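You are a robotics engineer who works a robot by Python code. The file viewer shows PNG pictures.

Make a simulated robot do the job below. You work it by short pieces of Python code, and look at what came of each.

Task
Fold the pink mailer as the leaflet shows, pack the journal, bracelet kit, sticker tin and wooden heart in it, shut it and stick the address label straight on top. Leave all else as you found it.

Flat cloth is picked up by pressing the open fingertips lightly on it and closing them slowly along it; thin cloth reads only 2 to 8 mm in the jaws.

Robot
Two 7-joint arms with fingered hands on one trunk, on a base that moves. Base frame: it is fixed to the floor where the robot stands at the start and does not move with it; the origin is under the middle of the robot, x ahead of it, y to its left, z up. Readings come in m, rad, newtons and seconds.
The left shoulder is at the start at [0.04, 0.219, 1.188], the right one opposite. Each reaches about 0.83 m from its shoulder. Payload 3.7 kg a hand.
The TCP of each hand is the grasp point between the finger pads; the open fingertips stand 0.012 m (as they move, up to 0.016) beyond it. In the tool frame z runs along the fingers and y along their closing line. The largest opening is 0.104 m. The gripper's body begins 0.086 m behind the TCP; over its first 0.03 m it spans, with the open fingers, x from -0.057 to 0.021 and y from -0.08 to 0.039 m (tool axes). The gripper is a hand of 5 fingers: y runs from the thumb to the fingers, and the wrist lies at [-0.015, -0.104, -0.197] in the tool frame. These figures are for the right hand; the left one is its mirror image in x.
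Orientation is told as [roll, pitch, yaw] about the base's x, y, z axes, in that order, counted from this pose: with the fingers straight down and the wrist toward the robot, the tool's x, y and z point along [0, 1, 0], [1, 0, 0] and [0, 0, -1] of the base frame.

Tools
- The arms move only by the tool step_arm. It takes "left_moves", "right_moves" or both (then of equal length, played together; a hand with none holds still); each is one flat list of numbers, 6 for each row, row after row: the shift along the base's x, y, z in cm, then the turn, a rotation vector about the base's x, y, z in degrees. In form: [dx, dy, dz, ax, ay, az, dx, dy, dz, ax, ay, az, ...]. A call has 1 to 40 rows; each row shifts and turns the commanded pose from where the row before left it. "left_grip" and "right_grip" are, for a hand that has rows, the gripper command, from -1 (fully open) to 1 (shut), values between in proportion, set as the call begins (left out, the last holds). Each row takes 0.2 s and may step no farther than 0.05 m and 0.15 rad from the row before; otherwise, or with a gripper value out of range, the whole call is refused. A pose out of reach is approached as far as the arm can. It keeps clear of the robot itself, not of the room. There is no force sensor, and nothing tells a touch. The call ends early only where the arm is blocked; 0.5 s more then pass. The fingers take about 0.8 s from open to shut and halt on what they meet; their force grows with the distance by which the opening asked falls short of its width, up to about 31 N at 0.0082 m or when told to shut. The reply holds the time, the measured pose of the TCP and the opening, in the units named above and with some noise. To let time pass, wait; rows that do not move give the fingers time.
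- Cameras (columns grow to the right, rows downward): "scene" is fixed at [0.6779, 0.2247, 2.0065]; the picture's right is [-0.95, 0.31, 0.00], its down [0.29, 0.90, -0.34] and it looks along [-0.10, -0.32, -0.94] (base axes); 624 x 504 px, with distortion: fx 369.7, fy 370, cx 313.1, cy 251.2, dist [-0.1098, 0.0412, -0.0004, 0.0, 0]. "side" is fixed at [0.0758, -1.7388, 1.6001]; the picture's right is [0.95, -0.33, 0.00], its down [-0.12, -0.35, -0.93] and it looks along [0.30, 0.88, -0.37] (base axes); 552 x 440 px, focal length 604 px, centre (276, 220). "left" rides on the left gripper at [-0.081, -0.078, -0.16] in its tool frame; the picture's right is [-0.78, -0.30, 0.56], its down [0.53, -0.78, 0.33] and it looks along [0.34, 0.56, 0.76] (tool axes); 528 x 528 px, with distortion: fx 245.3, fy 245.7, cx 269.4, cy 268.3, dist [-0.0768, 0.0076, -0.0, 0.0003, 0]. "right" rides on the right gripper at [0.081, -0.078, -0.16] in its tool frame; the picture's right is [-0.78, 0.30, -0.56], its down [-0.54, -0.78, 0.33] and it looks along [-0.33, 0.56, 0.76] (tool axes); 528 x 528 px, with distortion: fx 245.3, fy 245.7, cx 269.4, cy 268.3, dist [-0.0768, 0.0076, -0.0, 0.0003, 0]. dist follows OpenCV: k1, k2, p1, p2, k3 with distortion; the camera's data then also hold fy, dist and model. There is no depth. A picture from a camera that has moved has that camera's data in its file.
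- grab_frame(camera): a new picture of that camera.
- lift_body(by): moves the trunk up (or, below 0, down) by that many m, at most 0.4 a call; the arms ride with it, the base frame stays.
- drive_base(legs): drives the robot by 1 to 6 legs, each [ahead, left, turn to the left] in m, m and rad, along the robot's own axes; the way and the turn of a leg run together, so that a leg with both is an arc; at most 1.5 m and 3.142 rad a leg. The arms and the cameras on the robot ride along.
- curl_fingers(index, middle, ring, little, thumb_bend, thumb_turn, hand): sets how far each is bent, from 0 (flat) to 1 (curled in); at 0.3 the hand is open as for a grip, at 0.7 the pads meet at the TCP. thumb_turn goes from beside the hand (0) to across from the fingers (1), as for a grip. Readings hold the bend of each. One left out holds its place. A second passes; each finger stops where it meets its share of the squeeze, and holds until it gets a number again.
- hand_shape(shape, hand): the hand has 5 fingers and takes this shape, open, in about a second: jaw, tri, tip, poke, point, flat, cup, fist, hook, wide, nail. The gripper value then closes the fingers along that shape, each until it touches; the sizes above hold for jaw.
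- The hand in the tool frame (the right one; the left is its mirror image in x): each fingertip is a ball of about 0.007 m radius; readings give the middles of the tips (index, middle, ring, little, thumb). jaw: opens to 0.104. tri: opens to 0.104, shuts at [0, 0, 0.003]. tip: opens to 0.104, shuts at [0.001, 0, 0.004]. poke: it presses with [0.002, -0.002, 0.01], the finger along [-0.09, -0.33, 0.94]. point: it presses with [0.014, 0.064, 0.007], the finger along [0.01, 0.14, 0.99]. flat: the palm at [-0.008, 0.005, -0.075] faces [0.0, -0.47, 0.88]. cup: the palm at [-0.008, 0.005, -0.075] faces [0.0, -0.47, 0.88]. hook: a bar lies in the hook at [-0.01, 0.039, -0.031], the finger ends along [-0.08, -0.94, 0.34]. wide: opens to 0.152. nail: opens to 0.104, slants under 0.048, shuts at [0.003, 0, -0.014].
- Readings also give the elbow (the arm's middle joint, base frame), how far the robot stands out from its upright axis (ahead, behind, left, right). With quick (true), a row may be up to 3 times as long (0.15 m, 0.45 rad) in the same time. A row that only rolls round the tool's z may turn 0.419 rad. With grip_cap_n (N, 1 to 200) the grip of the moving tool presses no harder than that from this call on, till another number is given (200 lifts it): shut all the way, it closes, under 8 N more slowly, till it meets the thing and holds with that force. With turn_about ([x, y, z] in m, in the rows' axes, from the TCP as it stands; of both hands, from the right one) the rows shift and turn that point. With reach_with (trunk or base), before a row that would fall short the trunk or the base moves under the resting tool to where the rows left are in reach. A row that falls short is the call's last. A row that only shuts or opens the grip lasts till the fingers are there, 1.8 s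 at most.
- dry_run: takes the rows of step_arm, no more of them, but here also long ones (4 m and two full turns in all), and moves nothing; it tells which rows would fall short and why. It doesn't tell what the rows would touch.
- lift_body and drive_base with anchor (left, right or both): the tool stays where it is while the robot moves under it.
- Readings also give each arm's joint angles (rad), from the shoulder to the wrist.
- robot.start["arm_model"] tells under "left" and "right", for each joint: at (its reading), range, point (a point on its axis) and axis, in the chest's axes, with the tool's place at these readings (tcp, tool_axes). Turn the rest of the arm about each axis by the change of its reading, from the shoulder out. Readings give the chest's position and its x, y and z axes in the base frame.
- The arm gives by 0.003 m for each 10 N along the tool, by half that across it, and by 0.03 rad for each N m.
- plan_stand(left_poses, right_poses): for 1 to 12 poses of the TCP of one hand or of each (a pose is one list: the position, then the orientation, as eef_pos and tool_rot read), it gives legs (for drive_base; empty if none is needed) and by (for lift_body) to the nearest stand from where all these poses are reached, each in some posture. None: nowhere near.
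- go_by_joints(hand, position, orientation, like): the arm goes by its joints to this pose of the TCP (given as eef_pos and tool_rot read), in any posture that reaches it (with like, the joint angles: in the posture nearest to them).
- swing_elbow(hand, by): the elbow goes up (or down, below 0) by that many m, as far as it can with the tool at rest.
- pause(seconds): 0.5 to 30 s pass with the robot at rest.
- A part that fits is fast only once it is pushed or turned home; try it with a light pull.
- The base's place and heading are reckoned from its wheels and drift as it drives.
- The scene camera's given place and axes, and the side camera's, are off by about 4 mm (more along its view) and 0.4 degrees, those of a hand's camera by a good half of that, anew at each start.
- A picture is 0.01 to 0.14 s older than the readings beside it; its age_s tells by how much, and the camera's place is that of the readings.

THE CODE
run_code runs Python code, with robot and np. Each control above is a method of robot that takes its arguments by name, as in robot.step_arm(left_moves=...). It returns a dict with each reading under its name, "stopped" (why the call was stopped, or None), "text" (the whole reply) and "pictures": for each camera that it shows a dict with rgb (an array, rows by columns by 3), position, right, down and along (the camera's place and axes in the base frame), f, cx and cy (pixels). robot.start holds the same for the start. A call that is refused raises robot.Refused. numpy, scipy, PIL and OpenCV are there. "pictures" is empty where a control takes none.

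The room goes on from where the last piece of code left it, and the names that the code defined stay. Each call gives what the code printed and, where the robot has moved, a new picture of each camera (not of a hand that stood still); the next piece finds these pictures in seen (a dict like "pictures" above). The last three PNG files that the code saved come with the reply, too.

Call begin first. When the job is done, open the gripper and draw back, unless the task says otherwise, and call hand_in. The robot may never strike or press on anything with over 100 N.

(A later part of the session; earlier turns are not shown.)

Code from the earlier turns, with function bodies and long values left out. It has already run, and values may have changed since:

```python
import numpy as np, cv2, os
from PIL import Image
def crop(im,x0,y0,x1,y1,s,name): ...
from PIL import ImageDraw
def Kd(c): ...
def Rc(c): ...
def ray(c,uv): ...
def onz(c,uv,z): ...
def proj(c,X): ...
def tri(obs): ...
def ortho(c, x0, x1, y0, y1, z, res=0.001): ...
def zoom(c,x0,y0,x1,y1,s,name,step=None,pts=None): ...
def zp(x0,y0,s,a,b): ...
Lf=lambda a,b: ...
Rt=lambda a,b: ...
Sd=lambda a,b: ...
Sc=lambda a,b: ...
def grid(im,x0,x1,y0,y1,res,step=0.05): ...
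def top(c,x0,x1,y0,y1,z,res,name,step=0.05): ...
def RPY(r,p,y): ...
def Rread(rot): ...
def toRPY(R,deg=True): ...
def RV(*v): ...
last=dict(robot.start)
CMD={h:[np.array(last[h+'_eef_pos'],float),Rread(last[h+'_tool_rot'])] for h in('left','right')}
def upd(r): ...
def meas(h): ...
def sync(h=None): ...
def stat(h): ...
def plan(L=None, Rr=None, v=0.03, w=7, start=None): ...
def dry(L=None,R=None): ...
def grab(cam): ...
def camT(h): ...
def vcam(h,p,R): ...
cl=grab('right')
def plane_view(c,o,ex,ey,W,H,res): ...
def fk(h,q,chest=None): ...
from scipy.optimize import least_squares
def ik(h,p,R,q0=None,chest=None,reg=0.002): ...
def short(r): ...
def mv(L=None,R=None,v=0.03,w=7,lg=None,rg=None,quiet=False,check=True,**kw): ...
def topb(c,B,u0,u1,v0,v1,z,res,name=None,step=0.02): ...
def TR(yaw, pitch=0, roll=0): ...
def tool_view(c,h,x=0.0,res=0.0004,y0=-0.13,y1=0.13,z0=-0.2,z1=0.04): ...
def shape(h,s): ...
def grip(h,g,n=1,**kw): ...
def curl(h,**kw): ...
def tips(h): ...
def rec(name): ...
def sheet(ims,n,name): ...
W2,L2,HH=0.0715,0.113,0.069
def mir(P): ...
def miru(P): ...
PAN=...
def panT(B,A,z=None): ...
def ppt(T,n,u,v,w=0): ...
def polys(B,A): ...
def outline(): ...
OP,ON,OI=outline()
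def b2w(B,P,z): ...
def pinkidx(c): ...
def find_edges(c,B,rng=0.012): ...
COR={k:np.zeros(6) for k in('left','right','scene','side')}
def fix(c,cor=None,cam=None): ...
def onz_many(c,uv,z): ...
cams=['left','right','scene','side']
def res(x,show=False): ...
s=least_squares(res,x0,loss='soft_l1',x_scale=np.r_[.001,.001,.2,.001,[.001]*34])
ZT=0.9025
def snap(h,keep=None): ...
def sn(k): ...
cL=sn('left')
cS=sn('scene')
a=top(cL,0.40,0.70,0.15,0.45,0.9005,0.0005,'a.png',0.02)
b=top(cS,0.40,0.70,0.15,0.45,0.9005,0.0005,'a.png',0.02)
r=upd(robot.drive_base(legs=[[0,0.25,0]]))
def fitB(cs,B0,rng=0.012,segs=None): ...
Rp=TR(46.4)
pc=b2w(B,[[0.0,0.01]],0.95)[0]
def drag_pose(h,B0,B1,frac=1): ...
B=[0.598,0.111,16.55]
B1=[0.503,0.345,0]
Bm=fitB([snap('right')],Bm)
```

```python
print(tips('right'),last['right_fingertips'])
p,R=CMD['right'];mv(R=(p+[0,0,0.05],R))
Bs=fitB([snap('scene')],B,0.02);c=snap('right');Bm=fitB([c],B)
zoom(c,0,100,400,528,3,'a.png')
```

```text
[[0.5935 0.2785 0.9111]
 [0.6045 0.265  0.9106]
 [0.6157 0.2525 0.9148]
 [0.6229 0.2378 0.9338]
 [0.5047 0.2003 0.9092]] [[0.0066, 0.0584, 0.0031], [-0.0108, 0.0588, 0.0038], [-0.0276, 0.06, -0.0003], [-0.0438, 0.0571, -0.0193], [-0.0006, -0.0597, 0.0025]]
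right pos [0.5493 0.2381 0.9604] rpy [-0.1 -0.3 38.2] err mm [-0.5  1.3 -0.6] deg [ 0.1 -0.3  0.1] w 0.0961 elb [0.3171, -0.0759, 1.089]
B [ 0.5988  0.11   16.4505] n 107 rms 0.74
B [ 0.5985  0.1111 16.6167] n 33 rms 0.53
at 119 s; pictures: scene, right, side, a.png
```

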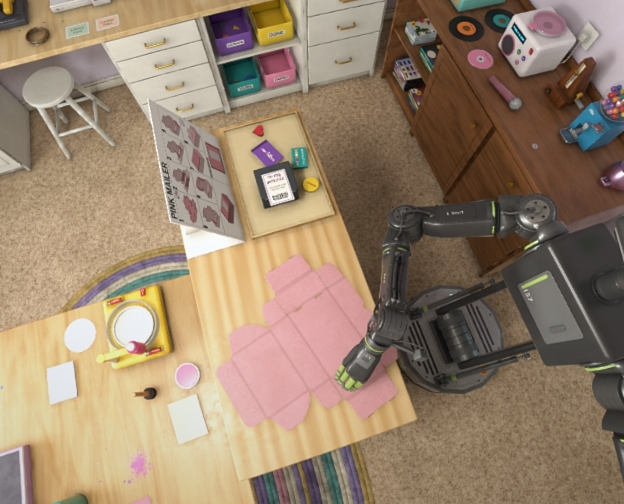

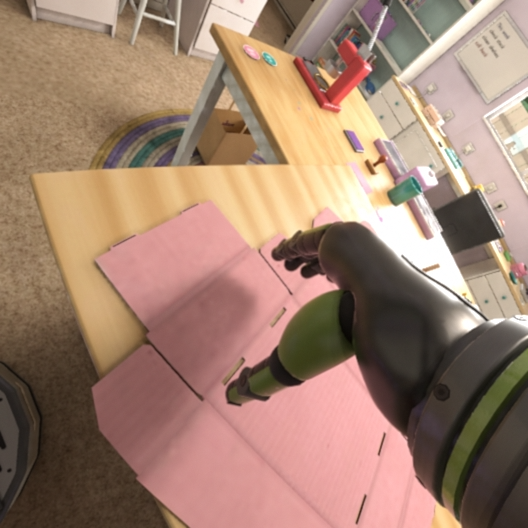

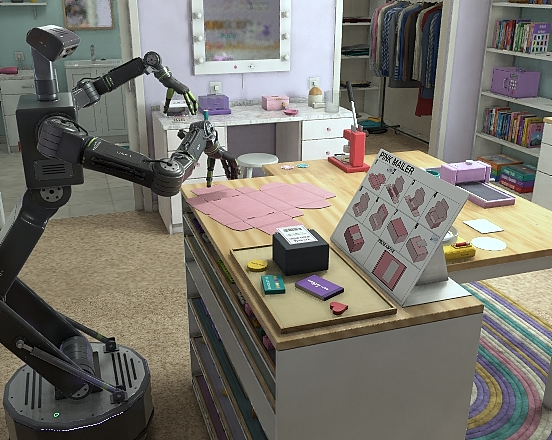

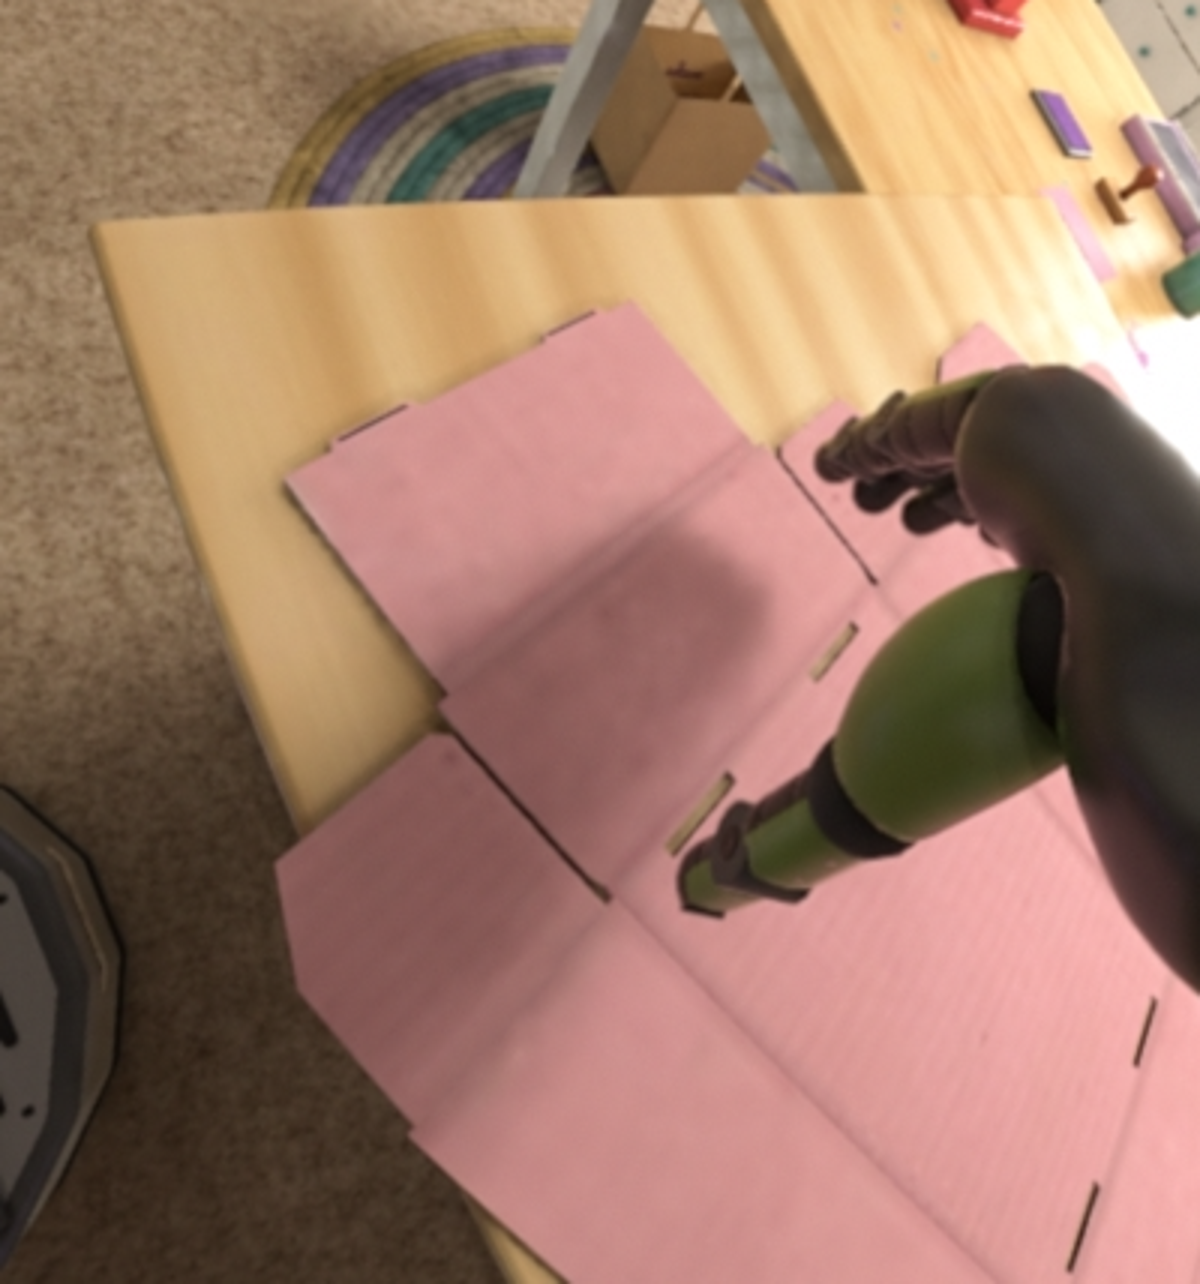

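```python
def settle(t=0.5):
    return upd(robot.pause(seconds=t))
mv(R=([0.52,0.10,0.98],TR(45,-5)),quiet=True)
shape('right','flat');settle()
print(last['right_fingertips'],last['right_bend'])
def at(h,pt,R,f=0):
    t=np.array(last[h+'_fingertips'][f]) if isinstance(f,int) else np.array(f)
    return np.array(pt,float)-R@t,R
Rf=TR(45,-8,0)
tp=b2w(B,[[0.02,0.0]],0.93)[0]
mv(R=at('right',tp,Rf,1));print(tips('right'))
for z in[0.916,0.912,0.909,0.906]:
    mv(R=at('right',[tp[0],tp[1],z],Rf,[-0.0113,0.104,-0.0165]),quiet=True);print(z,tips('right')[:,2],last['right_fingertips'][1])
p,R=CMD['right'];mv(R=(p+[-0.02,0.02,0],R),v=0.005);print(tips('right'))
Bs=fitB([snap('scene')],B,0.03)
```

```text
[[0.0121, 0.0954, -0.0218], [-0.0106, 0.1058, -0.0198], [-0.033, 0.0966, -0.0243], [-0.0549, 0.0738, -0.0335], [0.0401, 0.0572, -0.0474]] [0.0, 0.0, 0.0, 0.02, 0.7, 0.0]
right pos [0.5382 0.0531 0.8939] rpy [-0. -8. 45.] err mm [ 0.7  1.  -1.8] deg [ 0. -0. -0.] w 0.0001 elb [0.2056, -0.2081, 1.0705]
[[0.5945 0.1253 0.9274]
 [0.6178 0.1177 0.9283]
 [0.6268 0.095  0.9314]
 [0.6243 0.0628 0.9358]
 [0.5452 0.1168 0.9488]]
0.916 [0.9167 0.9176 0.9208 0.9263 0.938 ] [-0.0106, 0.1058, -0.0198]
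0.912 [0.9118 0.9127 0.9159 0.9214 0.9331] [-0.0106, 0.1058, -0.0198]
0.909 [0.9115 0.9124 0.9156 0.9211 0.9328] [-0.0106, 0.1058, -0.0198]
0.906 [0.9104 0.9096 0.9128 0.9183 0.9299] [-0.0106, 0.1058, -0.0198]
right pos [0.5179 0.0744 0.8742] rpy [ 0.  -8.2 44.9] err mm [-0.1  0.9 -1. ] deg [ 0.1 -0.1 -0.1] w 0.0001 elb [0.198, -0.2073, 1.059]
[[0.574  0.1469 0.9096]
 [0.5974 0.1406 0.912 ]
 [0.6065 0.116  0.912 ]
 [0.6041 0.084  0.9174]
 [0.525  0.138  0.9293]]
B [ 0.5988  0.1101 16.4535] n 97 rms 0.79
at 131 s; pictures: scene, right, side
```

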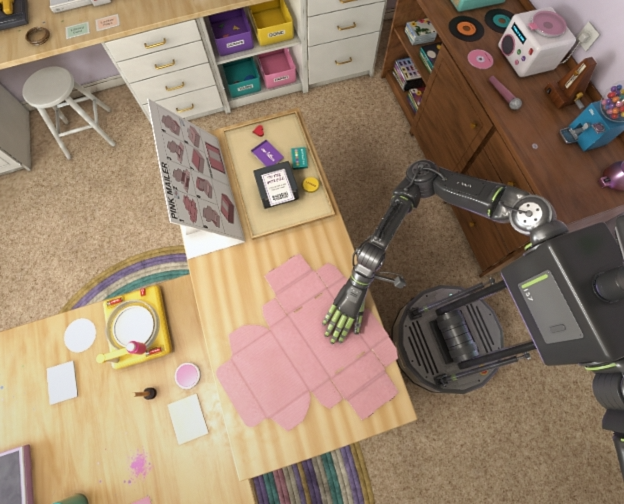

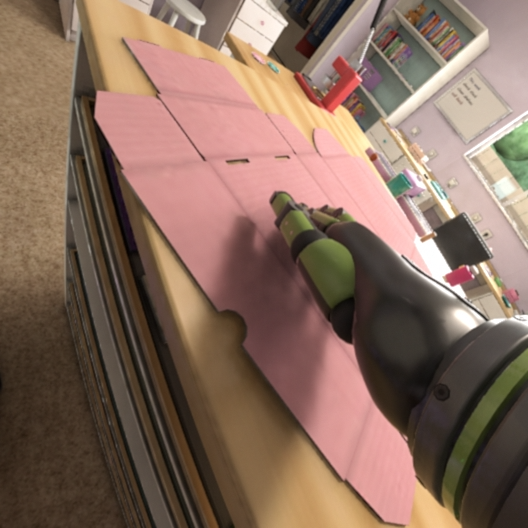

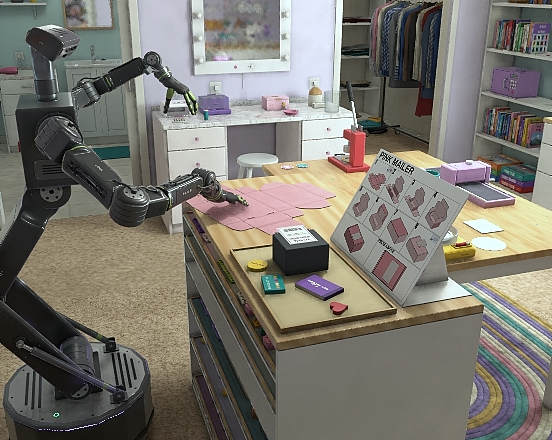

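```python
p,R=CMD['right'];mv(R=(p+[0,0,-0.004],R));print(tips('right'),last['right_fingertips'])
p,R=CMD['right'];mv(R=(p+[-0.015,0.02,0],R),v=0.005);print(tips('right'),last['right_fingertips'])
Bs=fitB([snap('scene')],B,0.035)
```

```text
right pos [0.5191 0.0737 0.8715] rpy [-0.1 -8.5 45. ] err mm [1.1 0.2 0.3] deg [ 0.3 -0.4  0. ] w 0.096 elb [0.1959, -0.2065, 1.0577]
[[0.5754 0.1464 0.9121]
 [0.5991 0.1394 0.9084]
 [0.6074 0.1154 0.9099]
 [0.6054 0.0834 0.9151]
 [0.5257 0.1371 0.9268]] [[0.0115, 0.0962, -0.0266], [-0.0102, 0.1074, -0.0212], [-0.033, 0.0966, -0.0243], [-0.0542, 0.0736, -0.033], [0.0401, 0.0572, -0.0474]]
right pos [0.5037 0.094  0.8712] rpy [-0.2 -8.5 44.6] err mm [0.7 0.5 0. ] deg [ 0.3 -0.5 -0.4] w 0.096 elb [0.1995, -0.2043, 1.0569]
[[0.5597 0.1669 0.9105]
 [0.5842 0.1592 0.9081]
 [0.5922 0.1351 0.9097]
 [0.5885 0.1017 0.9128]
 [0.5107 0.1574 0.9264]] [[0.0125, 0.0959, -0.0254], [-0.0102, 0.1074, -0.0212], [-0.033, 0.0966, -0.0243], [-0.0542, 0.0712, -0.0312], [0.0401, 0.0572, -0.0474]]
B [ 0.5987  0.1101 16.4497] n 97 rms 0.71
at 133 s; pictures: scene, right, side
```

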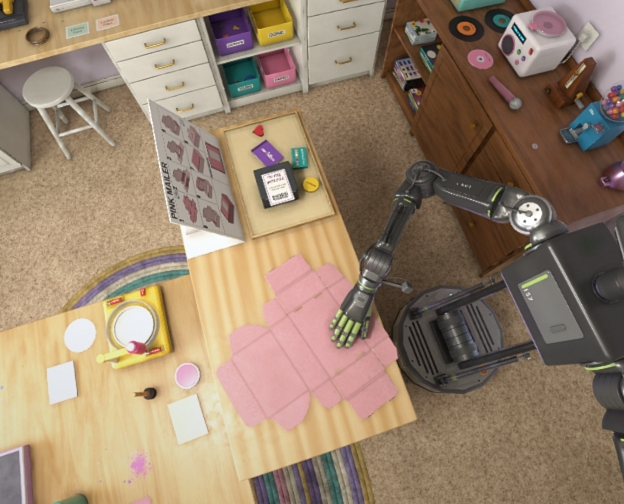

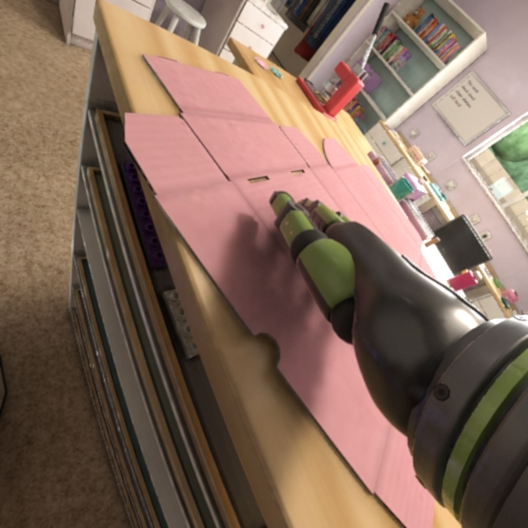

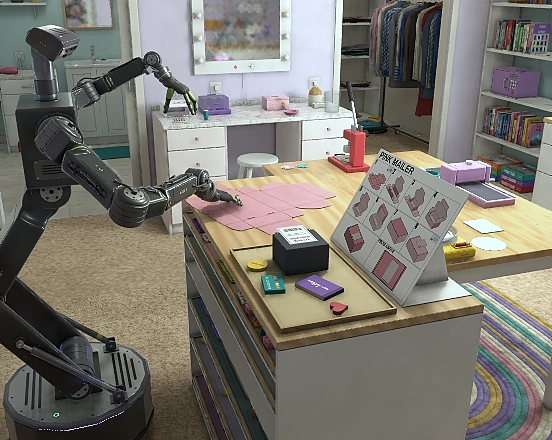

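```python
p,R=CMD['right'];mv(R=(p+[0,0,0.08],R),quiet=True)
mv(L=([0.52,0.42,1.02],TR(-10)),R=([0.55,0.0,1.02],TR(10)))
shape('right','point');shape('left','point');settle()
print(last['right_fingertips'],last['left_fingertips'])
TIP={'right':np.array(last['right_fingertips'][0]),'left':np.array(last['left_fingertips'][0])}
B=[0.5985,0.1108,16.55]
RL=TR(-10,0);RR=TR(10,0)
cl_=b2w(B,[[0.083,0.191]],0.94)[0];cr_=b2w(B,[[0.083,-0.191]],0.94)[0];print(cl_,cr_)
mv(L=at('left',cl_,RL),R=at('right',cr_,RR))
for z in[0.916,0.912,0.910,0.908,0.906]:
    cl_[2]=cr_[2]=z
    mv(L=at('left',cl_,RL,TIP['left']),R=at('right',cr_,RR,TIP['right']),quiet=True);print(z,tips('left')[0],tips('right')[0],last['left_fingertips'][0],last['right_fingertips'][0])
```

```text
left pos [0.5205 0.4179 1.0194] rpy [  0.2   0.2 -10.3] err mm [ 0.5 -2.1 -0.6] deg [ 0.3  0.2 -0.3] w 0.1036 elb [0.263, 0.6956, 1.1631]
right pos [0.5505 0.0003 1.0171] rpy [0.2 0.1 9.9] err mm [ 0.5  0.3 -2.9] deg [ 0.1  0.1 -0.1] w 0.096 elb [0.2319, -0.2054, 1.1275]
[[0.0139, 0.0624, -0.0004], [-0.0088, -0.0069, -0.0576], [-0.0252, -0.0103, -0.063], [-0.0365, -0.0096, -0.0657], [0.0166, 0.0313, -0.0262]] [[-0.0143, 0.0588, 0.0029], [0.0099, -0.0068, -0.0581], [0.0251, -0.0115, -0.0619], [0.0375, -0.0101, -0.0654], [-0.0176, 0.0317, -0.0272]]
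[0.6237 0.3175 0.94  ] [ 0.7325 -0.0486  0.94  ]
left pos [0.568  0.3406 0.9424] rpy [  0.2   0.2 -10.3] err mm [-0.2 -1.2 -0.5] deg [ 0.3  0.2 -0.3] w 0.0 elb [0.3078, 0.6235, 1.1176]
right pos [ 0.6727 -0.0723  0.939 ] rpy [ 0.2  0.1 10. ] err mm [-0.7  0.9 -0.6] deg [ 0.1  0.1 -0. ] w 0.0001 elb [0.2826, -0.1534, 1.1054]
0.916 [0.6245 0.3175 0.9145] [ 0.7328 -0.0477  0.9141] [-0.0133, 0.0592, 0.0028] [0.0139, 0.0624, -0.0004]
0.912 [0.6247 0.3171 0.9108] [ 0.7337 -0.0468  0.909 ] [-0.0133, 0.0592, 0.0028] [0.0139, 0.0624, -0.0004]
0.91 [0.6238 0.3173 0.9089] [ 0.734  -0.0477  0.9087] [-0.0133, 0.0592, 0.0028] [0.0139, 0.0624, -0.0004]
0.908 [0.6243 0.3152 0.9069] [ 0.7335 -0.0479  0.9063] [-0.0133, 0.0592, 0.0028] [0.0143, 0.0629, 0.0003]
0.906 [0.6241 0.3178 0.9056] [ 0.734  -0.0486  0.9062] [-0.0133, 0.0592, 0.0028] [0.0128, 0.0633, -0.0005]
at 146 s; pictures: scene, right, left, side
```

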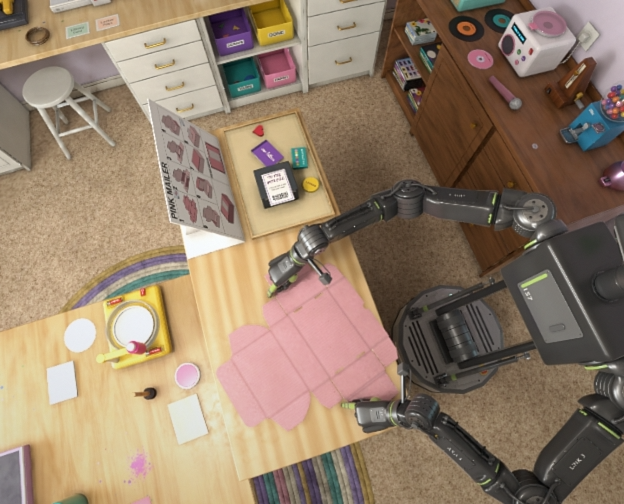

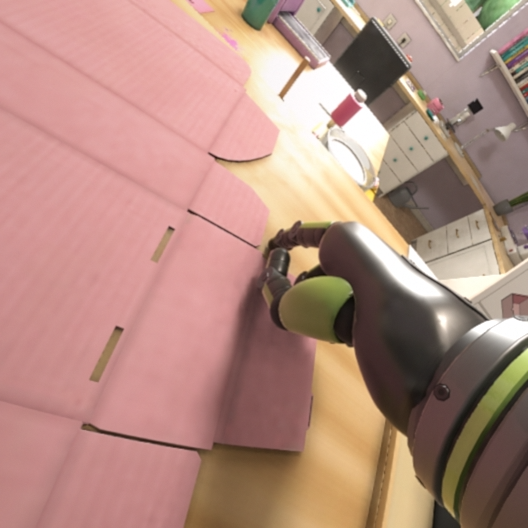

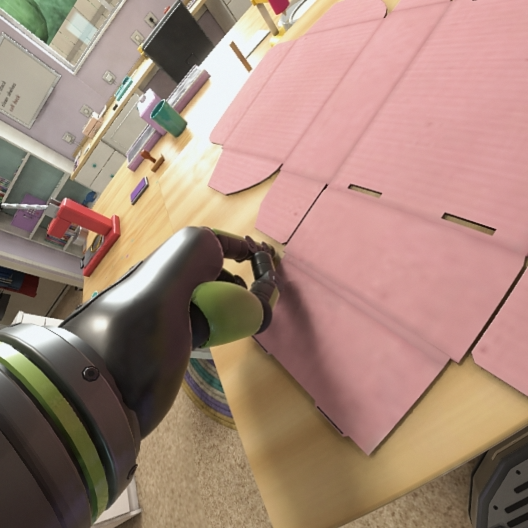

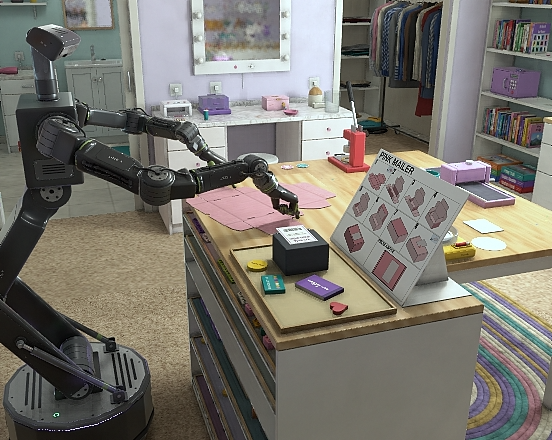

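```python
def push2(Bt,z=0.9075,v=0.008):
    a=b2w(Bt,[[0.076,0.193]],z)[0];b=b2w(Bt,[[0.076,-0.184]],z)[0]
    mv(L=at('left',a,RL,TIP['left']),R=at('right',b,RR,TIP['right']),v=v,quiet=True)
    print(tips('left')[0],a,tips('right')[0],b)
Bt=[0.565,0.14,10]
push2(Bt)
Bs=fitB([snap('scene')],Bt,0.02)
```

```text
[0.6103 0.3422 0.9101] [0.6063 0.3433 0.9075] [ 0.6711 -0.0273  0.9064] [ 0.6718 -0.028   0.9075]
B [0.569  0.1427 8.3521] n 65 rms 0.8
at 148 s; pictures: scene, right, left, side
```

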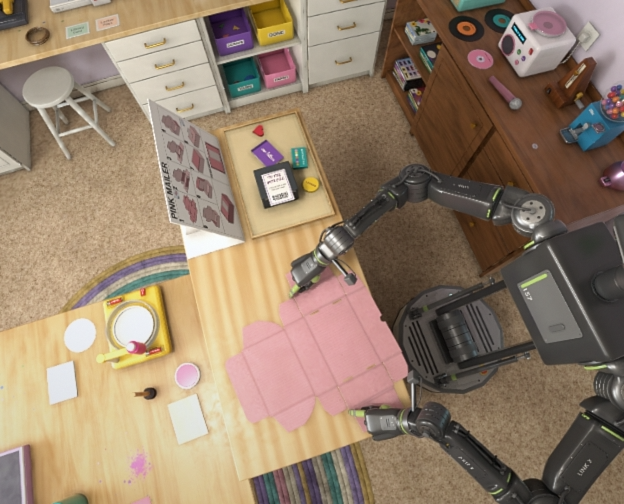

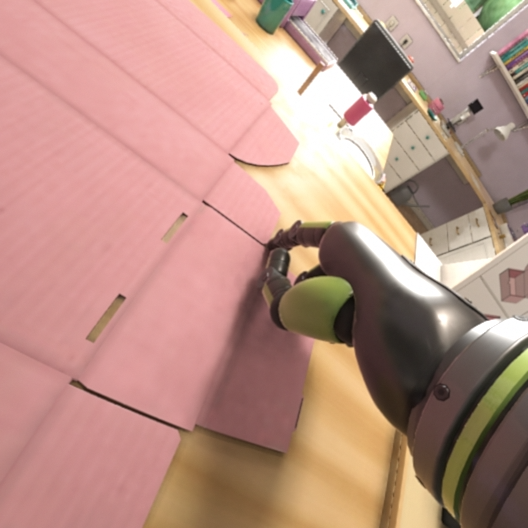

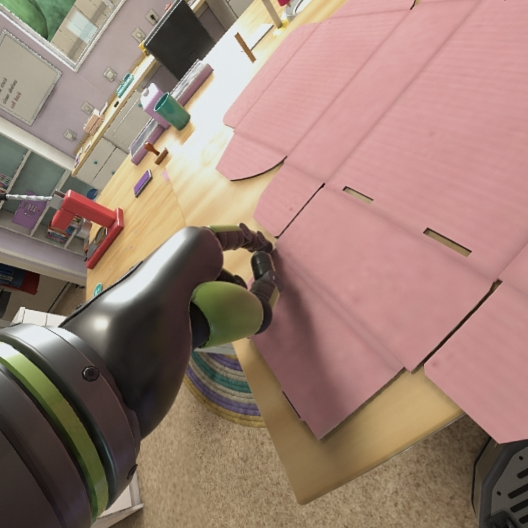

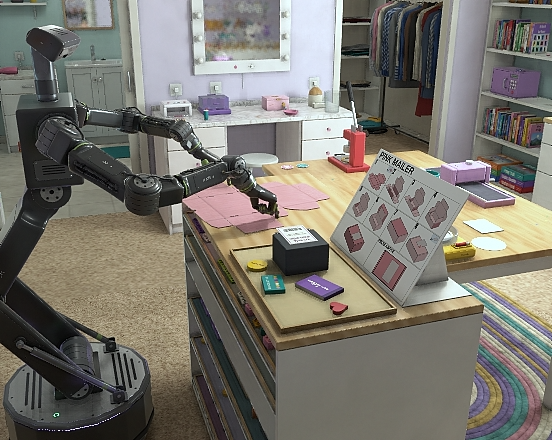

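```python
B=Bs
def w2b(B,X):
    X=np.atleast_2d(X);d=X[:,:2]-np.array(B[:2]);a=np.radians(B[2]);return np.stack([d[:,0]*np.cos(a)+d[:,1]*np.sin(a),-d[:,0]*np.sin(a)+d[:,1]*np.cos(a),X[:,2]-ZT],1)
print(w2b(B,tips('left')[0]),w2b(B,tips('right')[0]))
RL=TR(-10,15);RR=TR(20,12)
a=b2w(B,[[0.085,0.195]],0.92)[0];b=b2w(B,[[0.085,-0.192]],0.92)[0]
mv(L=at('left',a,RL,TIP['left']),R=at('right',b,RR,TIP['right']),quiet=True)
a[2]=b[2]=0.907
mv(L=at('left',a,RL,TIP['left']),R=at('right',b,RR,TIP['right']),quiet=True);print(tips('left')[0],tips('right')[0])
Bt=[0.54,0.20,4]
push2(Bt,0.907,0.006)
Bs=fitB([snap('scene')],Bt,0.02);print(w2b(Bs,tips('left')[0]),w2b(Bs,tips('right')[0]))
```

```text
[[0.0698 0.1914 0.0076]] [[ 0.0763 -0.183   0.0039]]
[0.6291 0.3469 0.9084] [ 0.6822 -0.0324  0.9062]
[0.6101 0.3957 0.9086] [0.6024 0.3978 0.907 ] [0.6314 0.0239 0.9066] [0.6287 0.0217 0.907 ]
B [0.547  0.2024 2.671 ] n 65 rms 2.19
[[0.0721 0.1901 0.0061]] [[ 0.076  -0.1823  0.0041]]
at 153 s; pictures: scene, right, left, side
```

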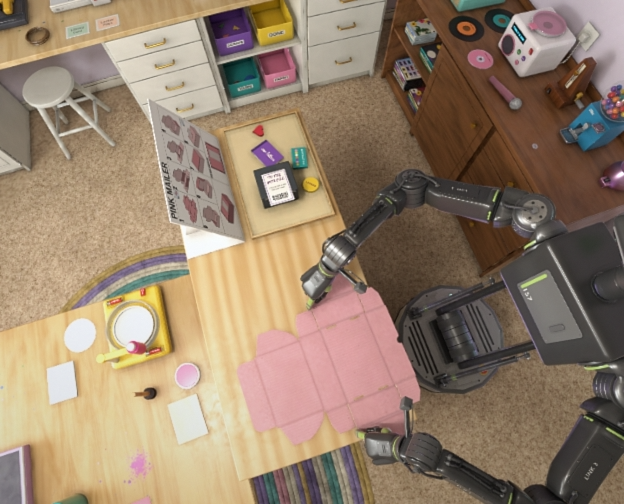

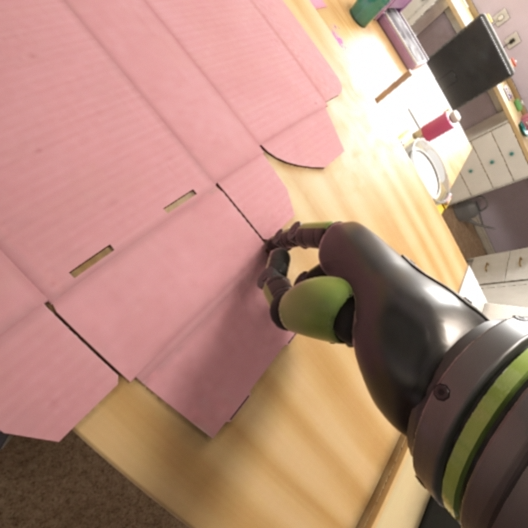

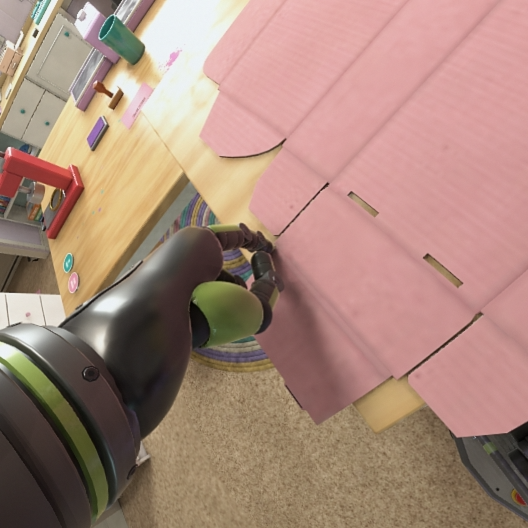

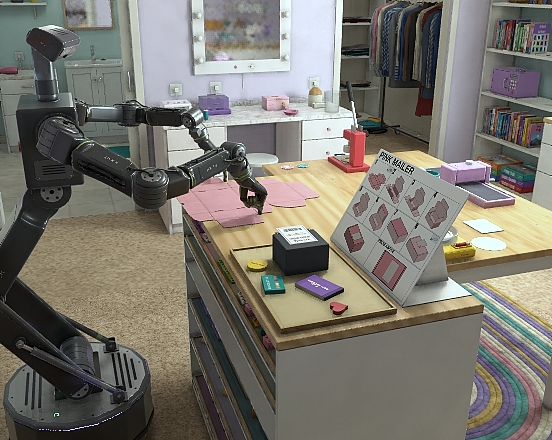

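```python
push2([0.532,0.25,2],0.907,0.006)
def push3(Bt,zl=0.900,zr=0.9075,v=0.006):
    a=b2w(Bt,[[0.075,0.193]],zl)[0];b=b2w(Bt,[[0.074,-0.182]],zr)[0]
    mv(L=at('left',a,RL,TIP['left']),R=at('right',b,RR,TIP['right']),v=v,quiet=True)
    print(tips('left')[0],a,tips('right')[0],b)
push3([0.532,0.255,2])
Bt=[0.505,0.345,0]
push3(Bt)
Bs=fitB([snap('scene')],Bt,0.02);print(w2b(Bs,tips('left')[0]),w2b(Bs,tips('right')[0]))
```

```text
[0.6062 0.4436 0.9073] [0.6012 0.4455 0.907 ] [0.6148 0.0704 0.9079] [0.6144 0.0688 0.907 ]
[0.6053 0.4501 0.9002] [0.6002 0.4505 0.9   ] [0.6128 0.0784 0.9072] [0.6123 0.0757 0.9075]
[0.5851 0.5351 0.901 ] [0.58  0.538 0.9  ] [0.5788 0.1651 0.9067] [0.579  0.163  0.9075]
B [ 0.5078  0.3494 -1.0795] n 61 rms 1.89
[[ 0.0738  0.1871 -0.0015]] [[ 0.0745 -0.183   0.0042]]
at 161 s; pictures: scene, right, left, side
```

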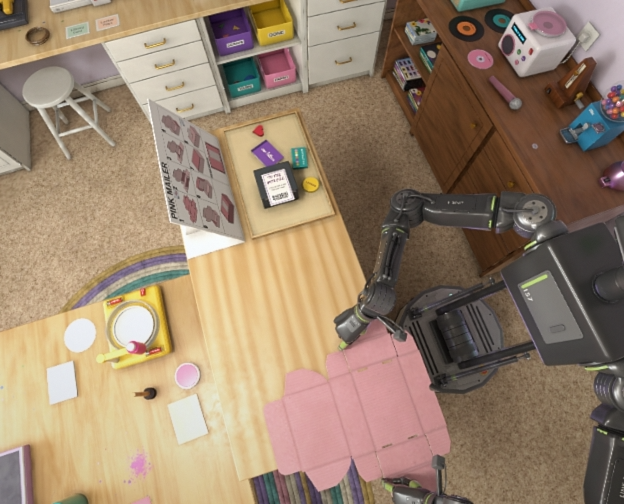

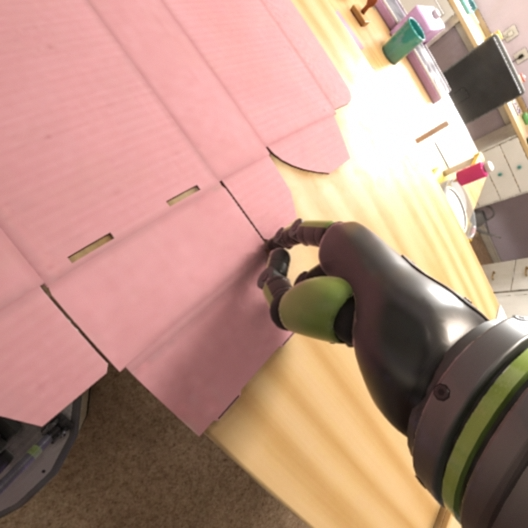

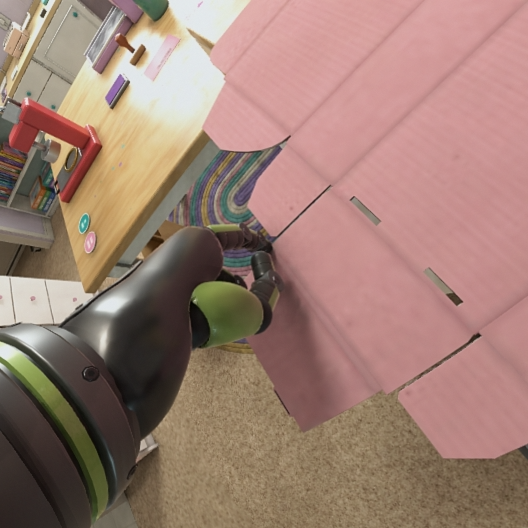

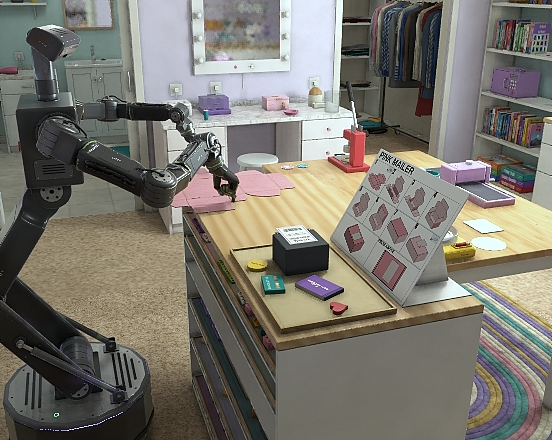

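```python
B=Bs
print(last['left_fingertips'][0],last['right_fingertips'][0])
a=tips('left')[0]+[0.01,0.01,0];b=tips('right')[0]+[0.008,-0.008,0.001]
mv(L=[at('left',a,RL),at('left',a+[0,0,0.08],RL)],R=[at('right',b,RR),at('right',b+[0,0,0.08],RR)],quiet=True)
MCP=np.array([[0.008,0.033,-0.077],[-0.011,0.034,-0.078],[-0.028,0.030,-0.080],[-0.043,0.022,-0.086]])
LEN=[(0.046,0.025,0.011),(0.050,0.028,0.012),(0.047,0.026,0.012),(0.040,0.022,0.011)]
def chain(base,tip,L,sgn,cpl=0.7):
    d=tip-base;D=np.linalg.norm(d);e=d/D;n=np.cross([1.,0,0],e);n/=np.linalg.norm(n);n=-n*sgn
    best=None
    for q in np.radians(np.arange(0,125,3)):
        an=np.array([0,-q,-q*(1+cpl)]);P=np.cumsum(np.array(L)[:,None]*np.stack([np.cos(an),np.sin(an)],1),0)
        er=abs(np.linalg.norm(P[-1])-D)
        if best is None or er<best[0]:best=(er,P)
    P=best[1];a=-np.arctan2(P[-1,1],P[-1,0]);Rm=np.array([[np.cos(a),-np.sin(a)],[np.sin(a),np.cos(a)]]);P=P@Rm.T*D/np.linalg.norm(P[-1])
    return [base]+[base+e*p[0]+n*p[1] for p in P]
def caps(a,b,r0,r1,tag,out,ds=0.005):
    n=max(2,int(np.linalg.norm(np.array(b)-a)/max(ds,min(r0,r1)*.6))+1)
    for t in np.linspace(0,1,n): out.append((*(np.array(a)*(1-t)+np.array(b)*t),r0*(1-t)+r1*t,tag))
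TAGS=['index','middle','ring','little','thumb','palm','wrist','cam','itip','mtip','rtip','ltip','ttip']
def hand_model(h,ft=None):
    ft=np.array(last[h+'_fingertips'] if ft is None else ft,float).copy()
    if h=='left': ft[:,0]*=-1
    o=[]
    for i in range(4):
        J=chain(MCP[i],ft[i],LEN[i],1)
        caps(J[0],J[1],.008,.0075,i,o);caps(J[1],J[2],.0075,.007,i,o);caps(J[2],J[3]*.6+J[2]*.4,.007,.007,i,o);o.append((*ft[i],.007,8+i))
        caps([MCP[i][0]*.6-.006,-.04,-.115],MCP[i]+[0,-.011,-.005],.02,.013,5,o)
    J=chain(np.array([0.002,-.025,-.093]),ft[4],(.046,.036,.018),-1,1.0)
    caps(J[0],J[0]*.4+J[1]*.6,.014,.017,4,o);caps(J[0]*.4+J[1]*.6,J[1],.017,.011,4,o);caps(J[1],J[2],.009,.008,4,o);caps(J[2],J[3]*.6+J[2]*.4,.008,.0075,4,o);o.append((*ft[4],.007,12))
    caps([-.015,-.058,-.135],[-.015,-.104,-.197],.031,.045,6,o)
    caps([0.081,-.080,-.163],[0.085,-.09,-.175],.02,.02,7,o);caps([0.085,-.09,-.175],[0,-.09,-.18],.008,.008,7,o)
    o=np.array(o)
    if h=='left': o[:,0]*=-1
    return o
from matplotlib.path import Path as MPath
def dpoly(Q,poly):
    P=np.array(poly);a=P;b=np.roll(P,-1,0);ab=b-a
    t=np.clip(((Q[:,None,:2]-a)*ab).sum(2)/(ab*ab).sum(1),0,1);d2=np.linalg.norm(Q[:,None,:2]-(a+t[...,None]*ab),axis=2).min(1)
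    d2[MPath(P).contains_points(Q[:,:2])]=0
    return np.sqrt(d2**2+Q[:,2]**2)
def dbox(X,lo,hi):
    d=np.maximum(lo-X,X-hi);return np.linalg.norm(np.maximum(d,0),axis=1)+np.minimum(d.max(1),0)
OBS={'table':(np.array([0.44,-0.72,0]),np.array([0.95,0.42,0.8995]))}
def clear(h,p,R,B,A,hm=None,thr=0.008,skip=()):
    hm=hand_model(h) if hm is None else hm
    X=hm[:,:3]@R.T+p;T=panT(B,A,ZT-0.0012);out=[]
    ds={n:dpoly((X-T[n][:3,3])@T[n][:3,:3],PAN[n][3])-0.0012 for n in PAN if n not in skip}
    for n,(lo,hi) in OBS.items(): ds[n]=dbox(X,lo,hi)
    for n,d in ds.items():
        d=d-hm[:,3]
        for tg in np.unique(hm[d<thr,4]): out.append((n,TAGS[int(tg)],round(float(d[hm[:,4]==tg].min()*1000),1)))
    return out
COL={'base':(255,255,255),'F':(255,0,0),'K':(255,0,0),'lid':(0,0,255),'tuck':(0,160,255)}
def overlay(c,B,A,s=2,box=None,hands=(),only=None):
    H,W=np.asarray(c['rgb']).shape[:2];x0,y0,x1,y1=box or (0,0,W,H)
    im=Image.fromarray(np.asarray(c['rgb'])[y0:y1,x0:x1]).resize((int((x1-x0)*s),int((y1-y0)*s)),Image.BICUBIC);d=ImageDraw.Draw(im)
    if B is not None:
      for n,P in polys(B,A).items():
        if only and n not in only: continue
        Q=np.concatenate([np.linspace(P[i],P[(i+1)%len(P)],6) for i in range(len(P))]);uv=(proj(c,Q)-[x0-.5,y0-.5])*s
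        col=COL.get(n,{'e':(0,200,0),'w':(0,255,255),'o':(255,128,0),'s':(0,0,0),'i':(160,0,255)}.get(n[0]))
        for a,b in zip(uv[:-1],uv[1:]):
            if min(a.min(),b.min())>-3000: d.line([tuple(a),tuple(b)],fill=col)
    for h in hands:
        hm=hand_model(h);p,R=meas(h);X=hm[:,:3]@R.T+p;uv=(proj(c,X)-[x0-.5,y0-.5])*s;rr=hm[:,3]*c['f']*s/np.linalg.norm(X-c['position'],axis=1)
        for (a,b),r_ in zip(uv,rr): d.ellipse([a-r_,b-r_,a+r_,b+r_],outline=(255,255,0))
    return im
cs=snap('scene');cr=snap('right');cl=snap('left')
B=fitB([cr,cl],B,0.008);fitB([cs],B,0.008)
sheet([overlay(cr,B,{},1.3),overlay(cl,B,{},1.3),overlay(cs,B,{},2.6,(240,240,504,504),hands=['right','left'])],3,'a.png')
```

```text
[-0.0142, 0.0625, 0.0006] [0.014, 0.0617, 0.0002]
Traceback (most recent call last):
  File "code24", line 36, in <module>
    from matplotlib.path import Path as MPath
ModuleNotFoundError: No module named 'matplotlib'
at 163 s; pictures: scene, right, left, side
```

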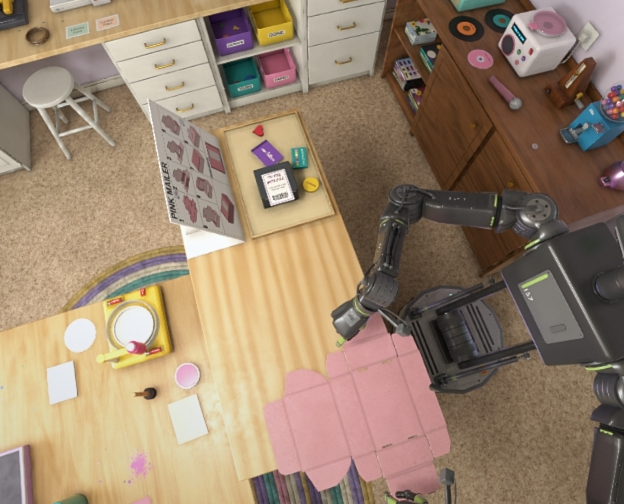

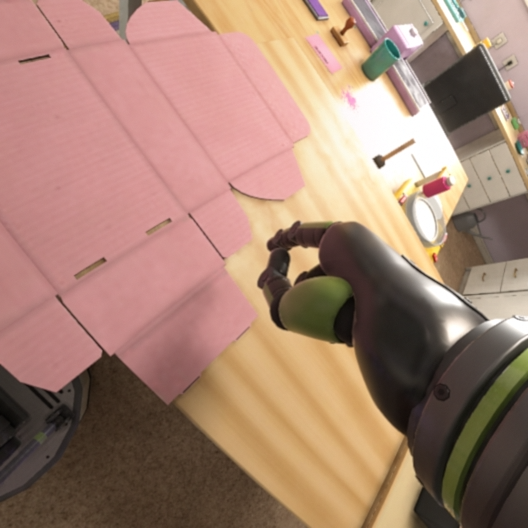

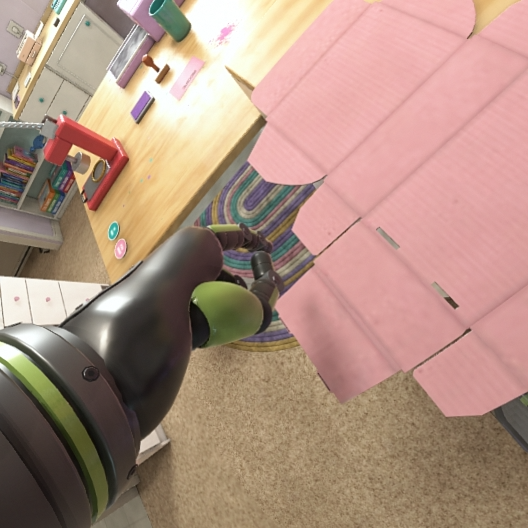

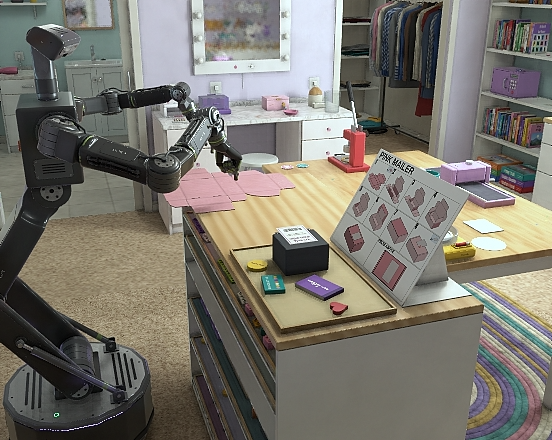

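```python
def inpoly(Q,P):
    a=P;b=np.roll(P,-1,0);x=Q[:,0:1];y=Q[:,1:2]
    with np.errstate(divide='ignore',invalid='ignore'):
        c=((a[:,1]>y)!=(b[:,1]>y))&(x<(b[:,0]-a[:,0])*(y-a[:,1])/(b[:,1]-a[:,1])+a[:,0])
    return c.sum(1)%2==1
def dpoly(Q,poly):
    P=np.array(poly);a=P;b=np.roll(P,-1,0);ab=b-a
    t=np.clip(((Q[:,None,:2]-a)*ab).sum(2)/(ab*ab).sum(1),0,1);d2=np.linalg.norm(Q[:,None,:2]-(a+t[...,None]*ab),axis=2).min(1)
    d2[inpoly(Q,P)]=0
    return np.sqrt(d2**2+Q[:,2]**2)
def dbox(X,lo,hi):
    d=np.maximum(lo-X,X-hi);return np.linalg.norm(np.maximum(d,0),axis=1)+np.minimum(d.max(1),0)
OBS={'table':(np.array([0.44,-0.72,0]),np.array([0.95,0.42,0.8995]))}
def clear(h,p,R,B,A,hm=None,thr=0.008,skip=()):
    hm=hand_model(h) if hm is None else hm
    X=hm[:,:3]@R.T+p;T=panT(B,A,ZT-0.0012);out=[]
    ds={n:dpoly((X-T[n][:3,3])@T[n][:3,:3],PAN[n][3])-0.0012 for n in PAN if n not in skip}
    for n,(lo,hi) in OBS.items(): ds[n]=dbox(X,lo,hi)
    for n,d in ds.items():
        d=d-hm[:,3]
        for tg in np.unique(hm[d<thr,4]): out.append((n,TAGS[int(tg)],round(float(d[hm[:,4]==tg].min()*1000),1)))
    return out
COL={'base':(255,255,255),'F':(255,0,0),'K':(255,0,0),'lid':(0,0,255),'tuck':(0,160,255)}
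def overlay(c,B,A,s=2,box=None,hands=(),only=None):
    H,W=np.asarray(c['rgb']).shape[:2];x0,y0,x1,y1=box or (0,0,W,H)
    im=Image.fromarray(np.asarray(c['rgb'])[y0:y1,x0:x1]).resize((int((x1-x0)*s),int((y1-y0)*s)),Image.BICUBIC);d=ImageDraw.Draw(im)
    if B is not None:
      for n,P in polys(B,A).items():
        if only and n not in only: continue
        Q=np.concatenate([np.linspace(P[i],P[(i+1)%len(P)],6) for i in range(len(P))]);uv=(proj(c,Q)-[x0-.5,y0-.5])*s
        col=COL.get(n,{'e':(0,200,0),'w':(0,255,255),'o':(255,128,0),'s':(0,0,0),'i':(160,0,255)}.get(n[0]))
        for a,b in zip(uv[:-1],uv[1:]):
            if min(a.min(),b.min())>-3000: d.line([tuple(a),tuple(b)],fill=col)
    for h in hands:
        hm=hand_model(h);p,R=meas(h);X=hm[:,:3]@R.T+p;uv=(proj(c,X)-[x0-.5,y0-.5])*s;rr=hm[:,3]*c['f']*s/np.linalg.norm(X-c['position'],axis=1)
        for (a,b),r_ in zip(uv,rr): d.ellipse([a-r_,b-r_,a+r_,b+r_],outline=(255,255,0))
    return im
cs=snap('scene');cr=snap('right');cl=snap('left')
B=fitB([cr,cl],B,0.008);fitB([cs],B,0.008)
sheet([overlay(cr,B,{},1.3),overlay(cl,B,{},1.3),overlay(cs,B,{},2.6,(240,240,504,504),hands=['right','left']),overlay(snap('side'),B,{},4,(120,90,290,230),hands=['right'])],2,'a.png')
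```

```text
B [ 0.5066  0.351  -1.2599] n 82 rms 1.13
B [ 0.5073  0.3501 -1.2559] n 65 rms 0.87
at 163 s; pictures: a.png
```

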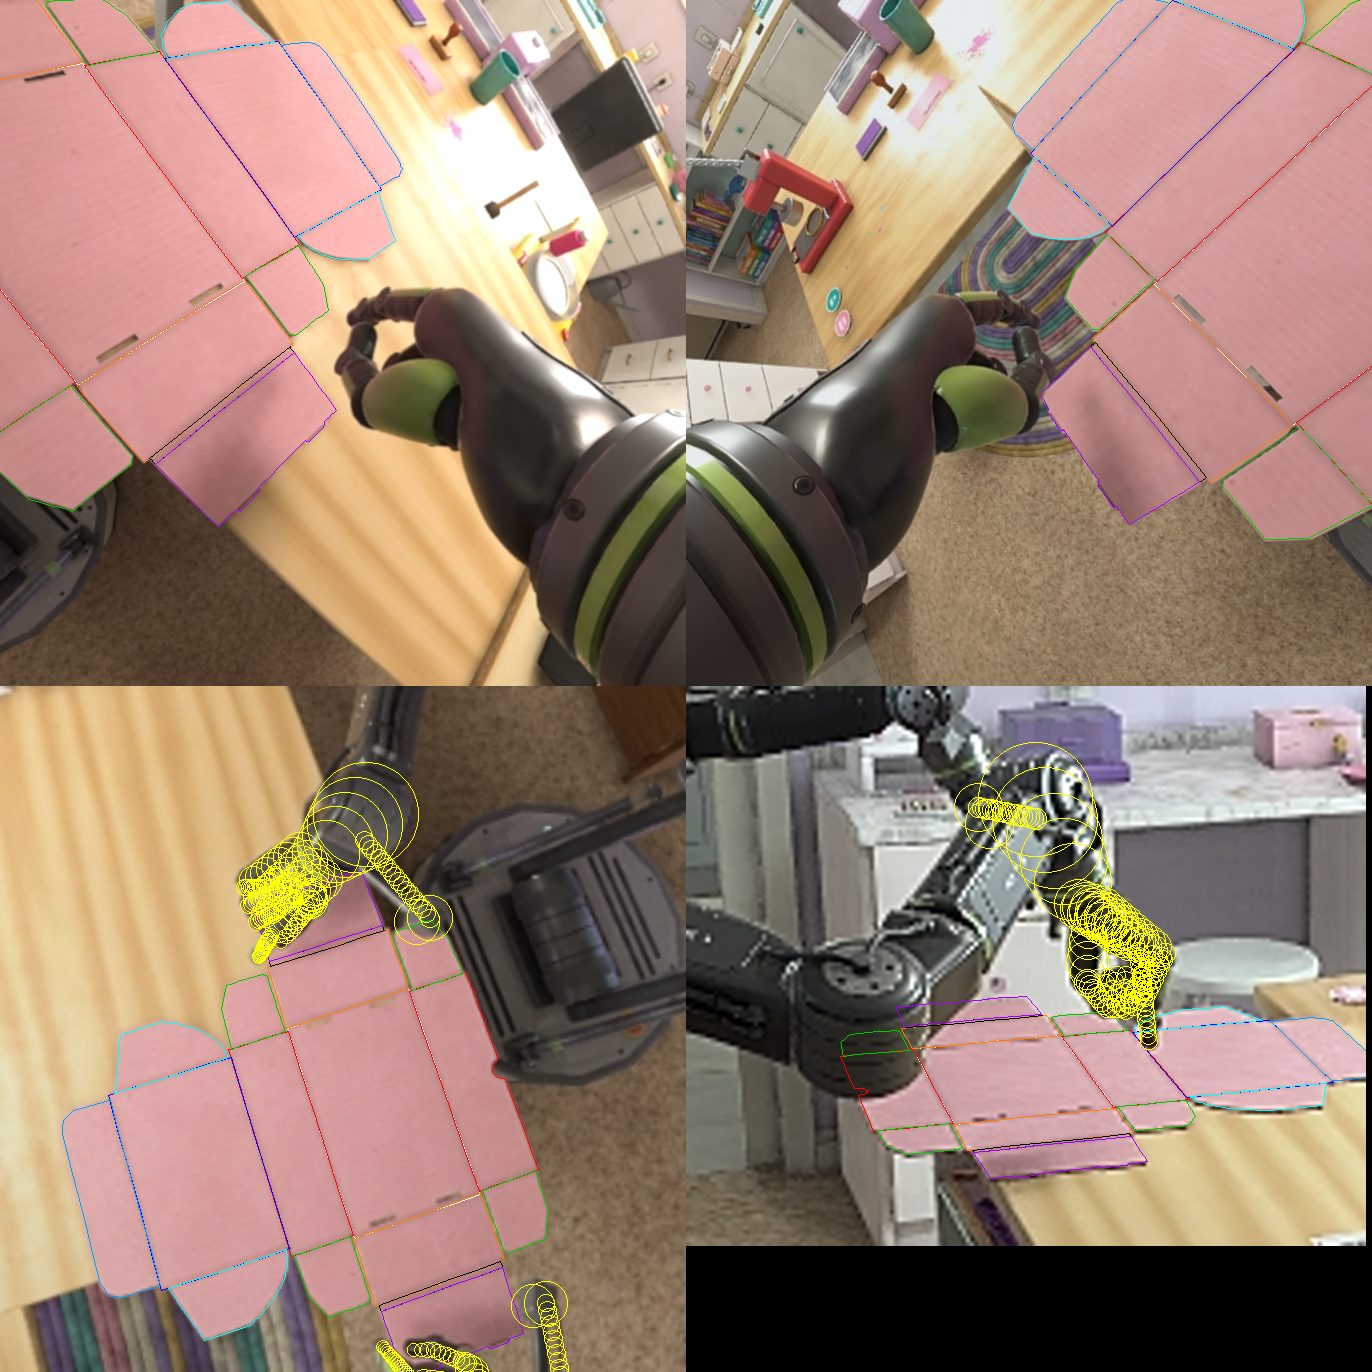

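```python
B=[0.507,0.3507,-1.26]
TIPN={'left':np.array([-0.0142,0.0625,0.0]),'right':np.array([0.014,0.0622,0.0])}
def bw(u,v,z): return b2w(B,[[u,v]],ZT+z)[0]
def TB(yaw,pitch=0,roll=0): return TR(yaw+B[2],pitch,roll)
Rh=TB(75)
mv(R=(bw(0.022,-0.03,0.08),Rh),quiet=True);shape('right','jaw');settle()
mv(R=(bw(0.022,-0.03,0.008),Rh),v=0.015);print(w2b(B,tips('right')))
def farc(th,v=0.05,r=0.052,off=0.009):
    t=np.radians(th);return bw(-W2-r*np.cos(t)-off*np.sin(t),v,-0.001+r*np.sin(t)-off*np.cos(t))
RLf=TB(-30,-38)
hm=hand_model('left')
for th in[-30,-15,0,20,45,70,90,110,130]:
    p,R=at('left',farc(th),RLf,TIPN['left']);print(th,clear('left',p,R,B,{'F':max(th,0)},hm))
pre=[at('left',bw(-0.19,0.12,0.08),RLf,TIPN['left']),at('left',bw(-0.19,0.08,-0.03),RLf,TIPN['left']),at('left',farc(-30),RLf,TIPN['left'])]
dry(L=pre+[at('left',farc(t),RLf,TIPN['left']) for t in(0,45,90,130)])
```

```text
right pos [0.5299 0.3246 0.9134] rpy [-0.1 -0.9 73.7] err mm [1.6 4.4 2.9] deg [ 0.8 -0.4 -0.1] w 0.1033 elb [0.3251, -0.0036, 1.0603]
[[ 0.0327  0.0323  0.0092]
 [ 0.0498  0.0286  0.0085]
 [ 0.065   0.0248  0.0117]
 [ 0.0771  0.0154  0.0302]
 [ 0.0086 -0.0829  0.0075]]
-30 [('F', 'index', 1.7)]
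-15 [('F', 'index', -3.2)]
0 [('F', 'index', -7.4), ('F', 'itip', 1.1)]
20 [('F', 'index', -4.5), ('F', 'itip', 0.9)]
45 [('F', 'index', 1.4), ('F', 'itip', 0.8)]
70 [('F', 'index', 2.7), ('F', 'itip', 0.6)]
90 [('F', 'index', 3.6), ('F', 'itip', 0.5)]
110 [('F', 'index', 4.1), ('F', 'itip', 0.4)]
130 [('F', 'index', 4.3), ('F', 'itip', 0.4)]
every row is in reach
left fingertips at the last pose, as now bent (base frame): [[0.464, 0.401, 0.947], [0.399, 0.469, 0.95], [0.402, 0.484, 0.952], [0.406, 0.496, 0.955], [0.426, 0.419, 0.949]]
at 168 s; pictures: scene, right, side
```

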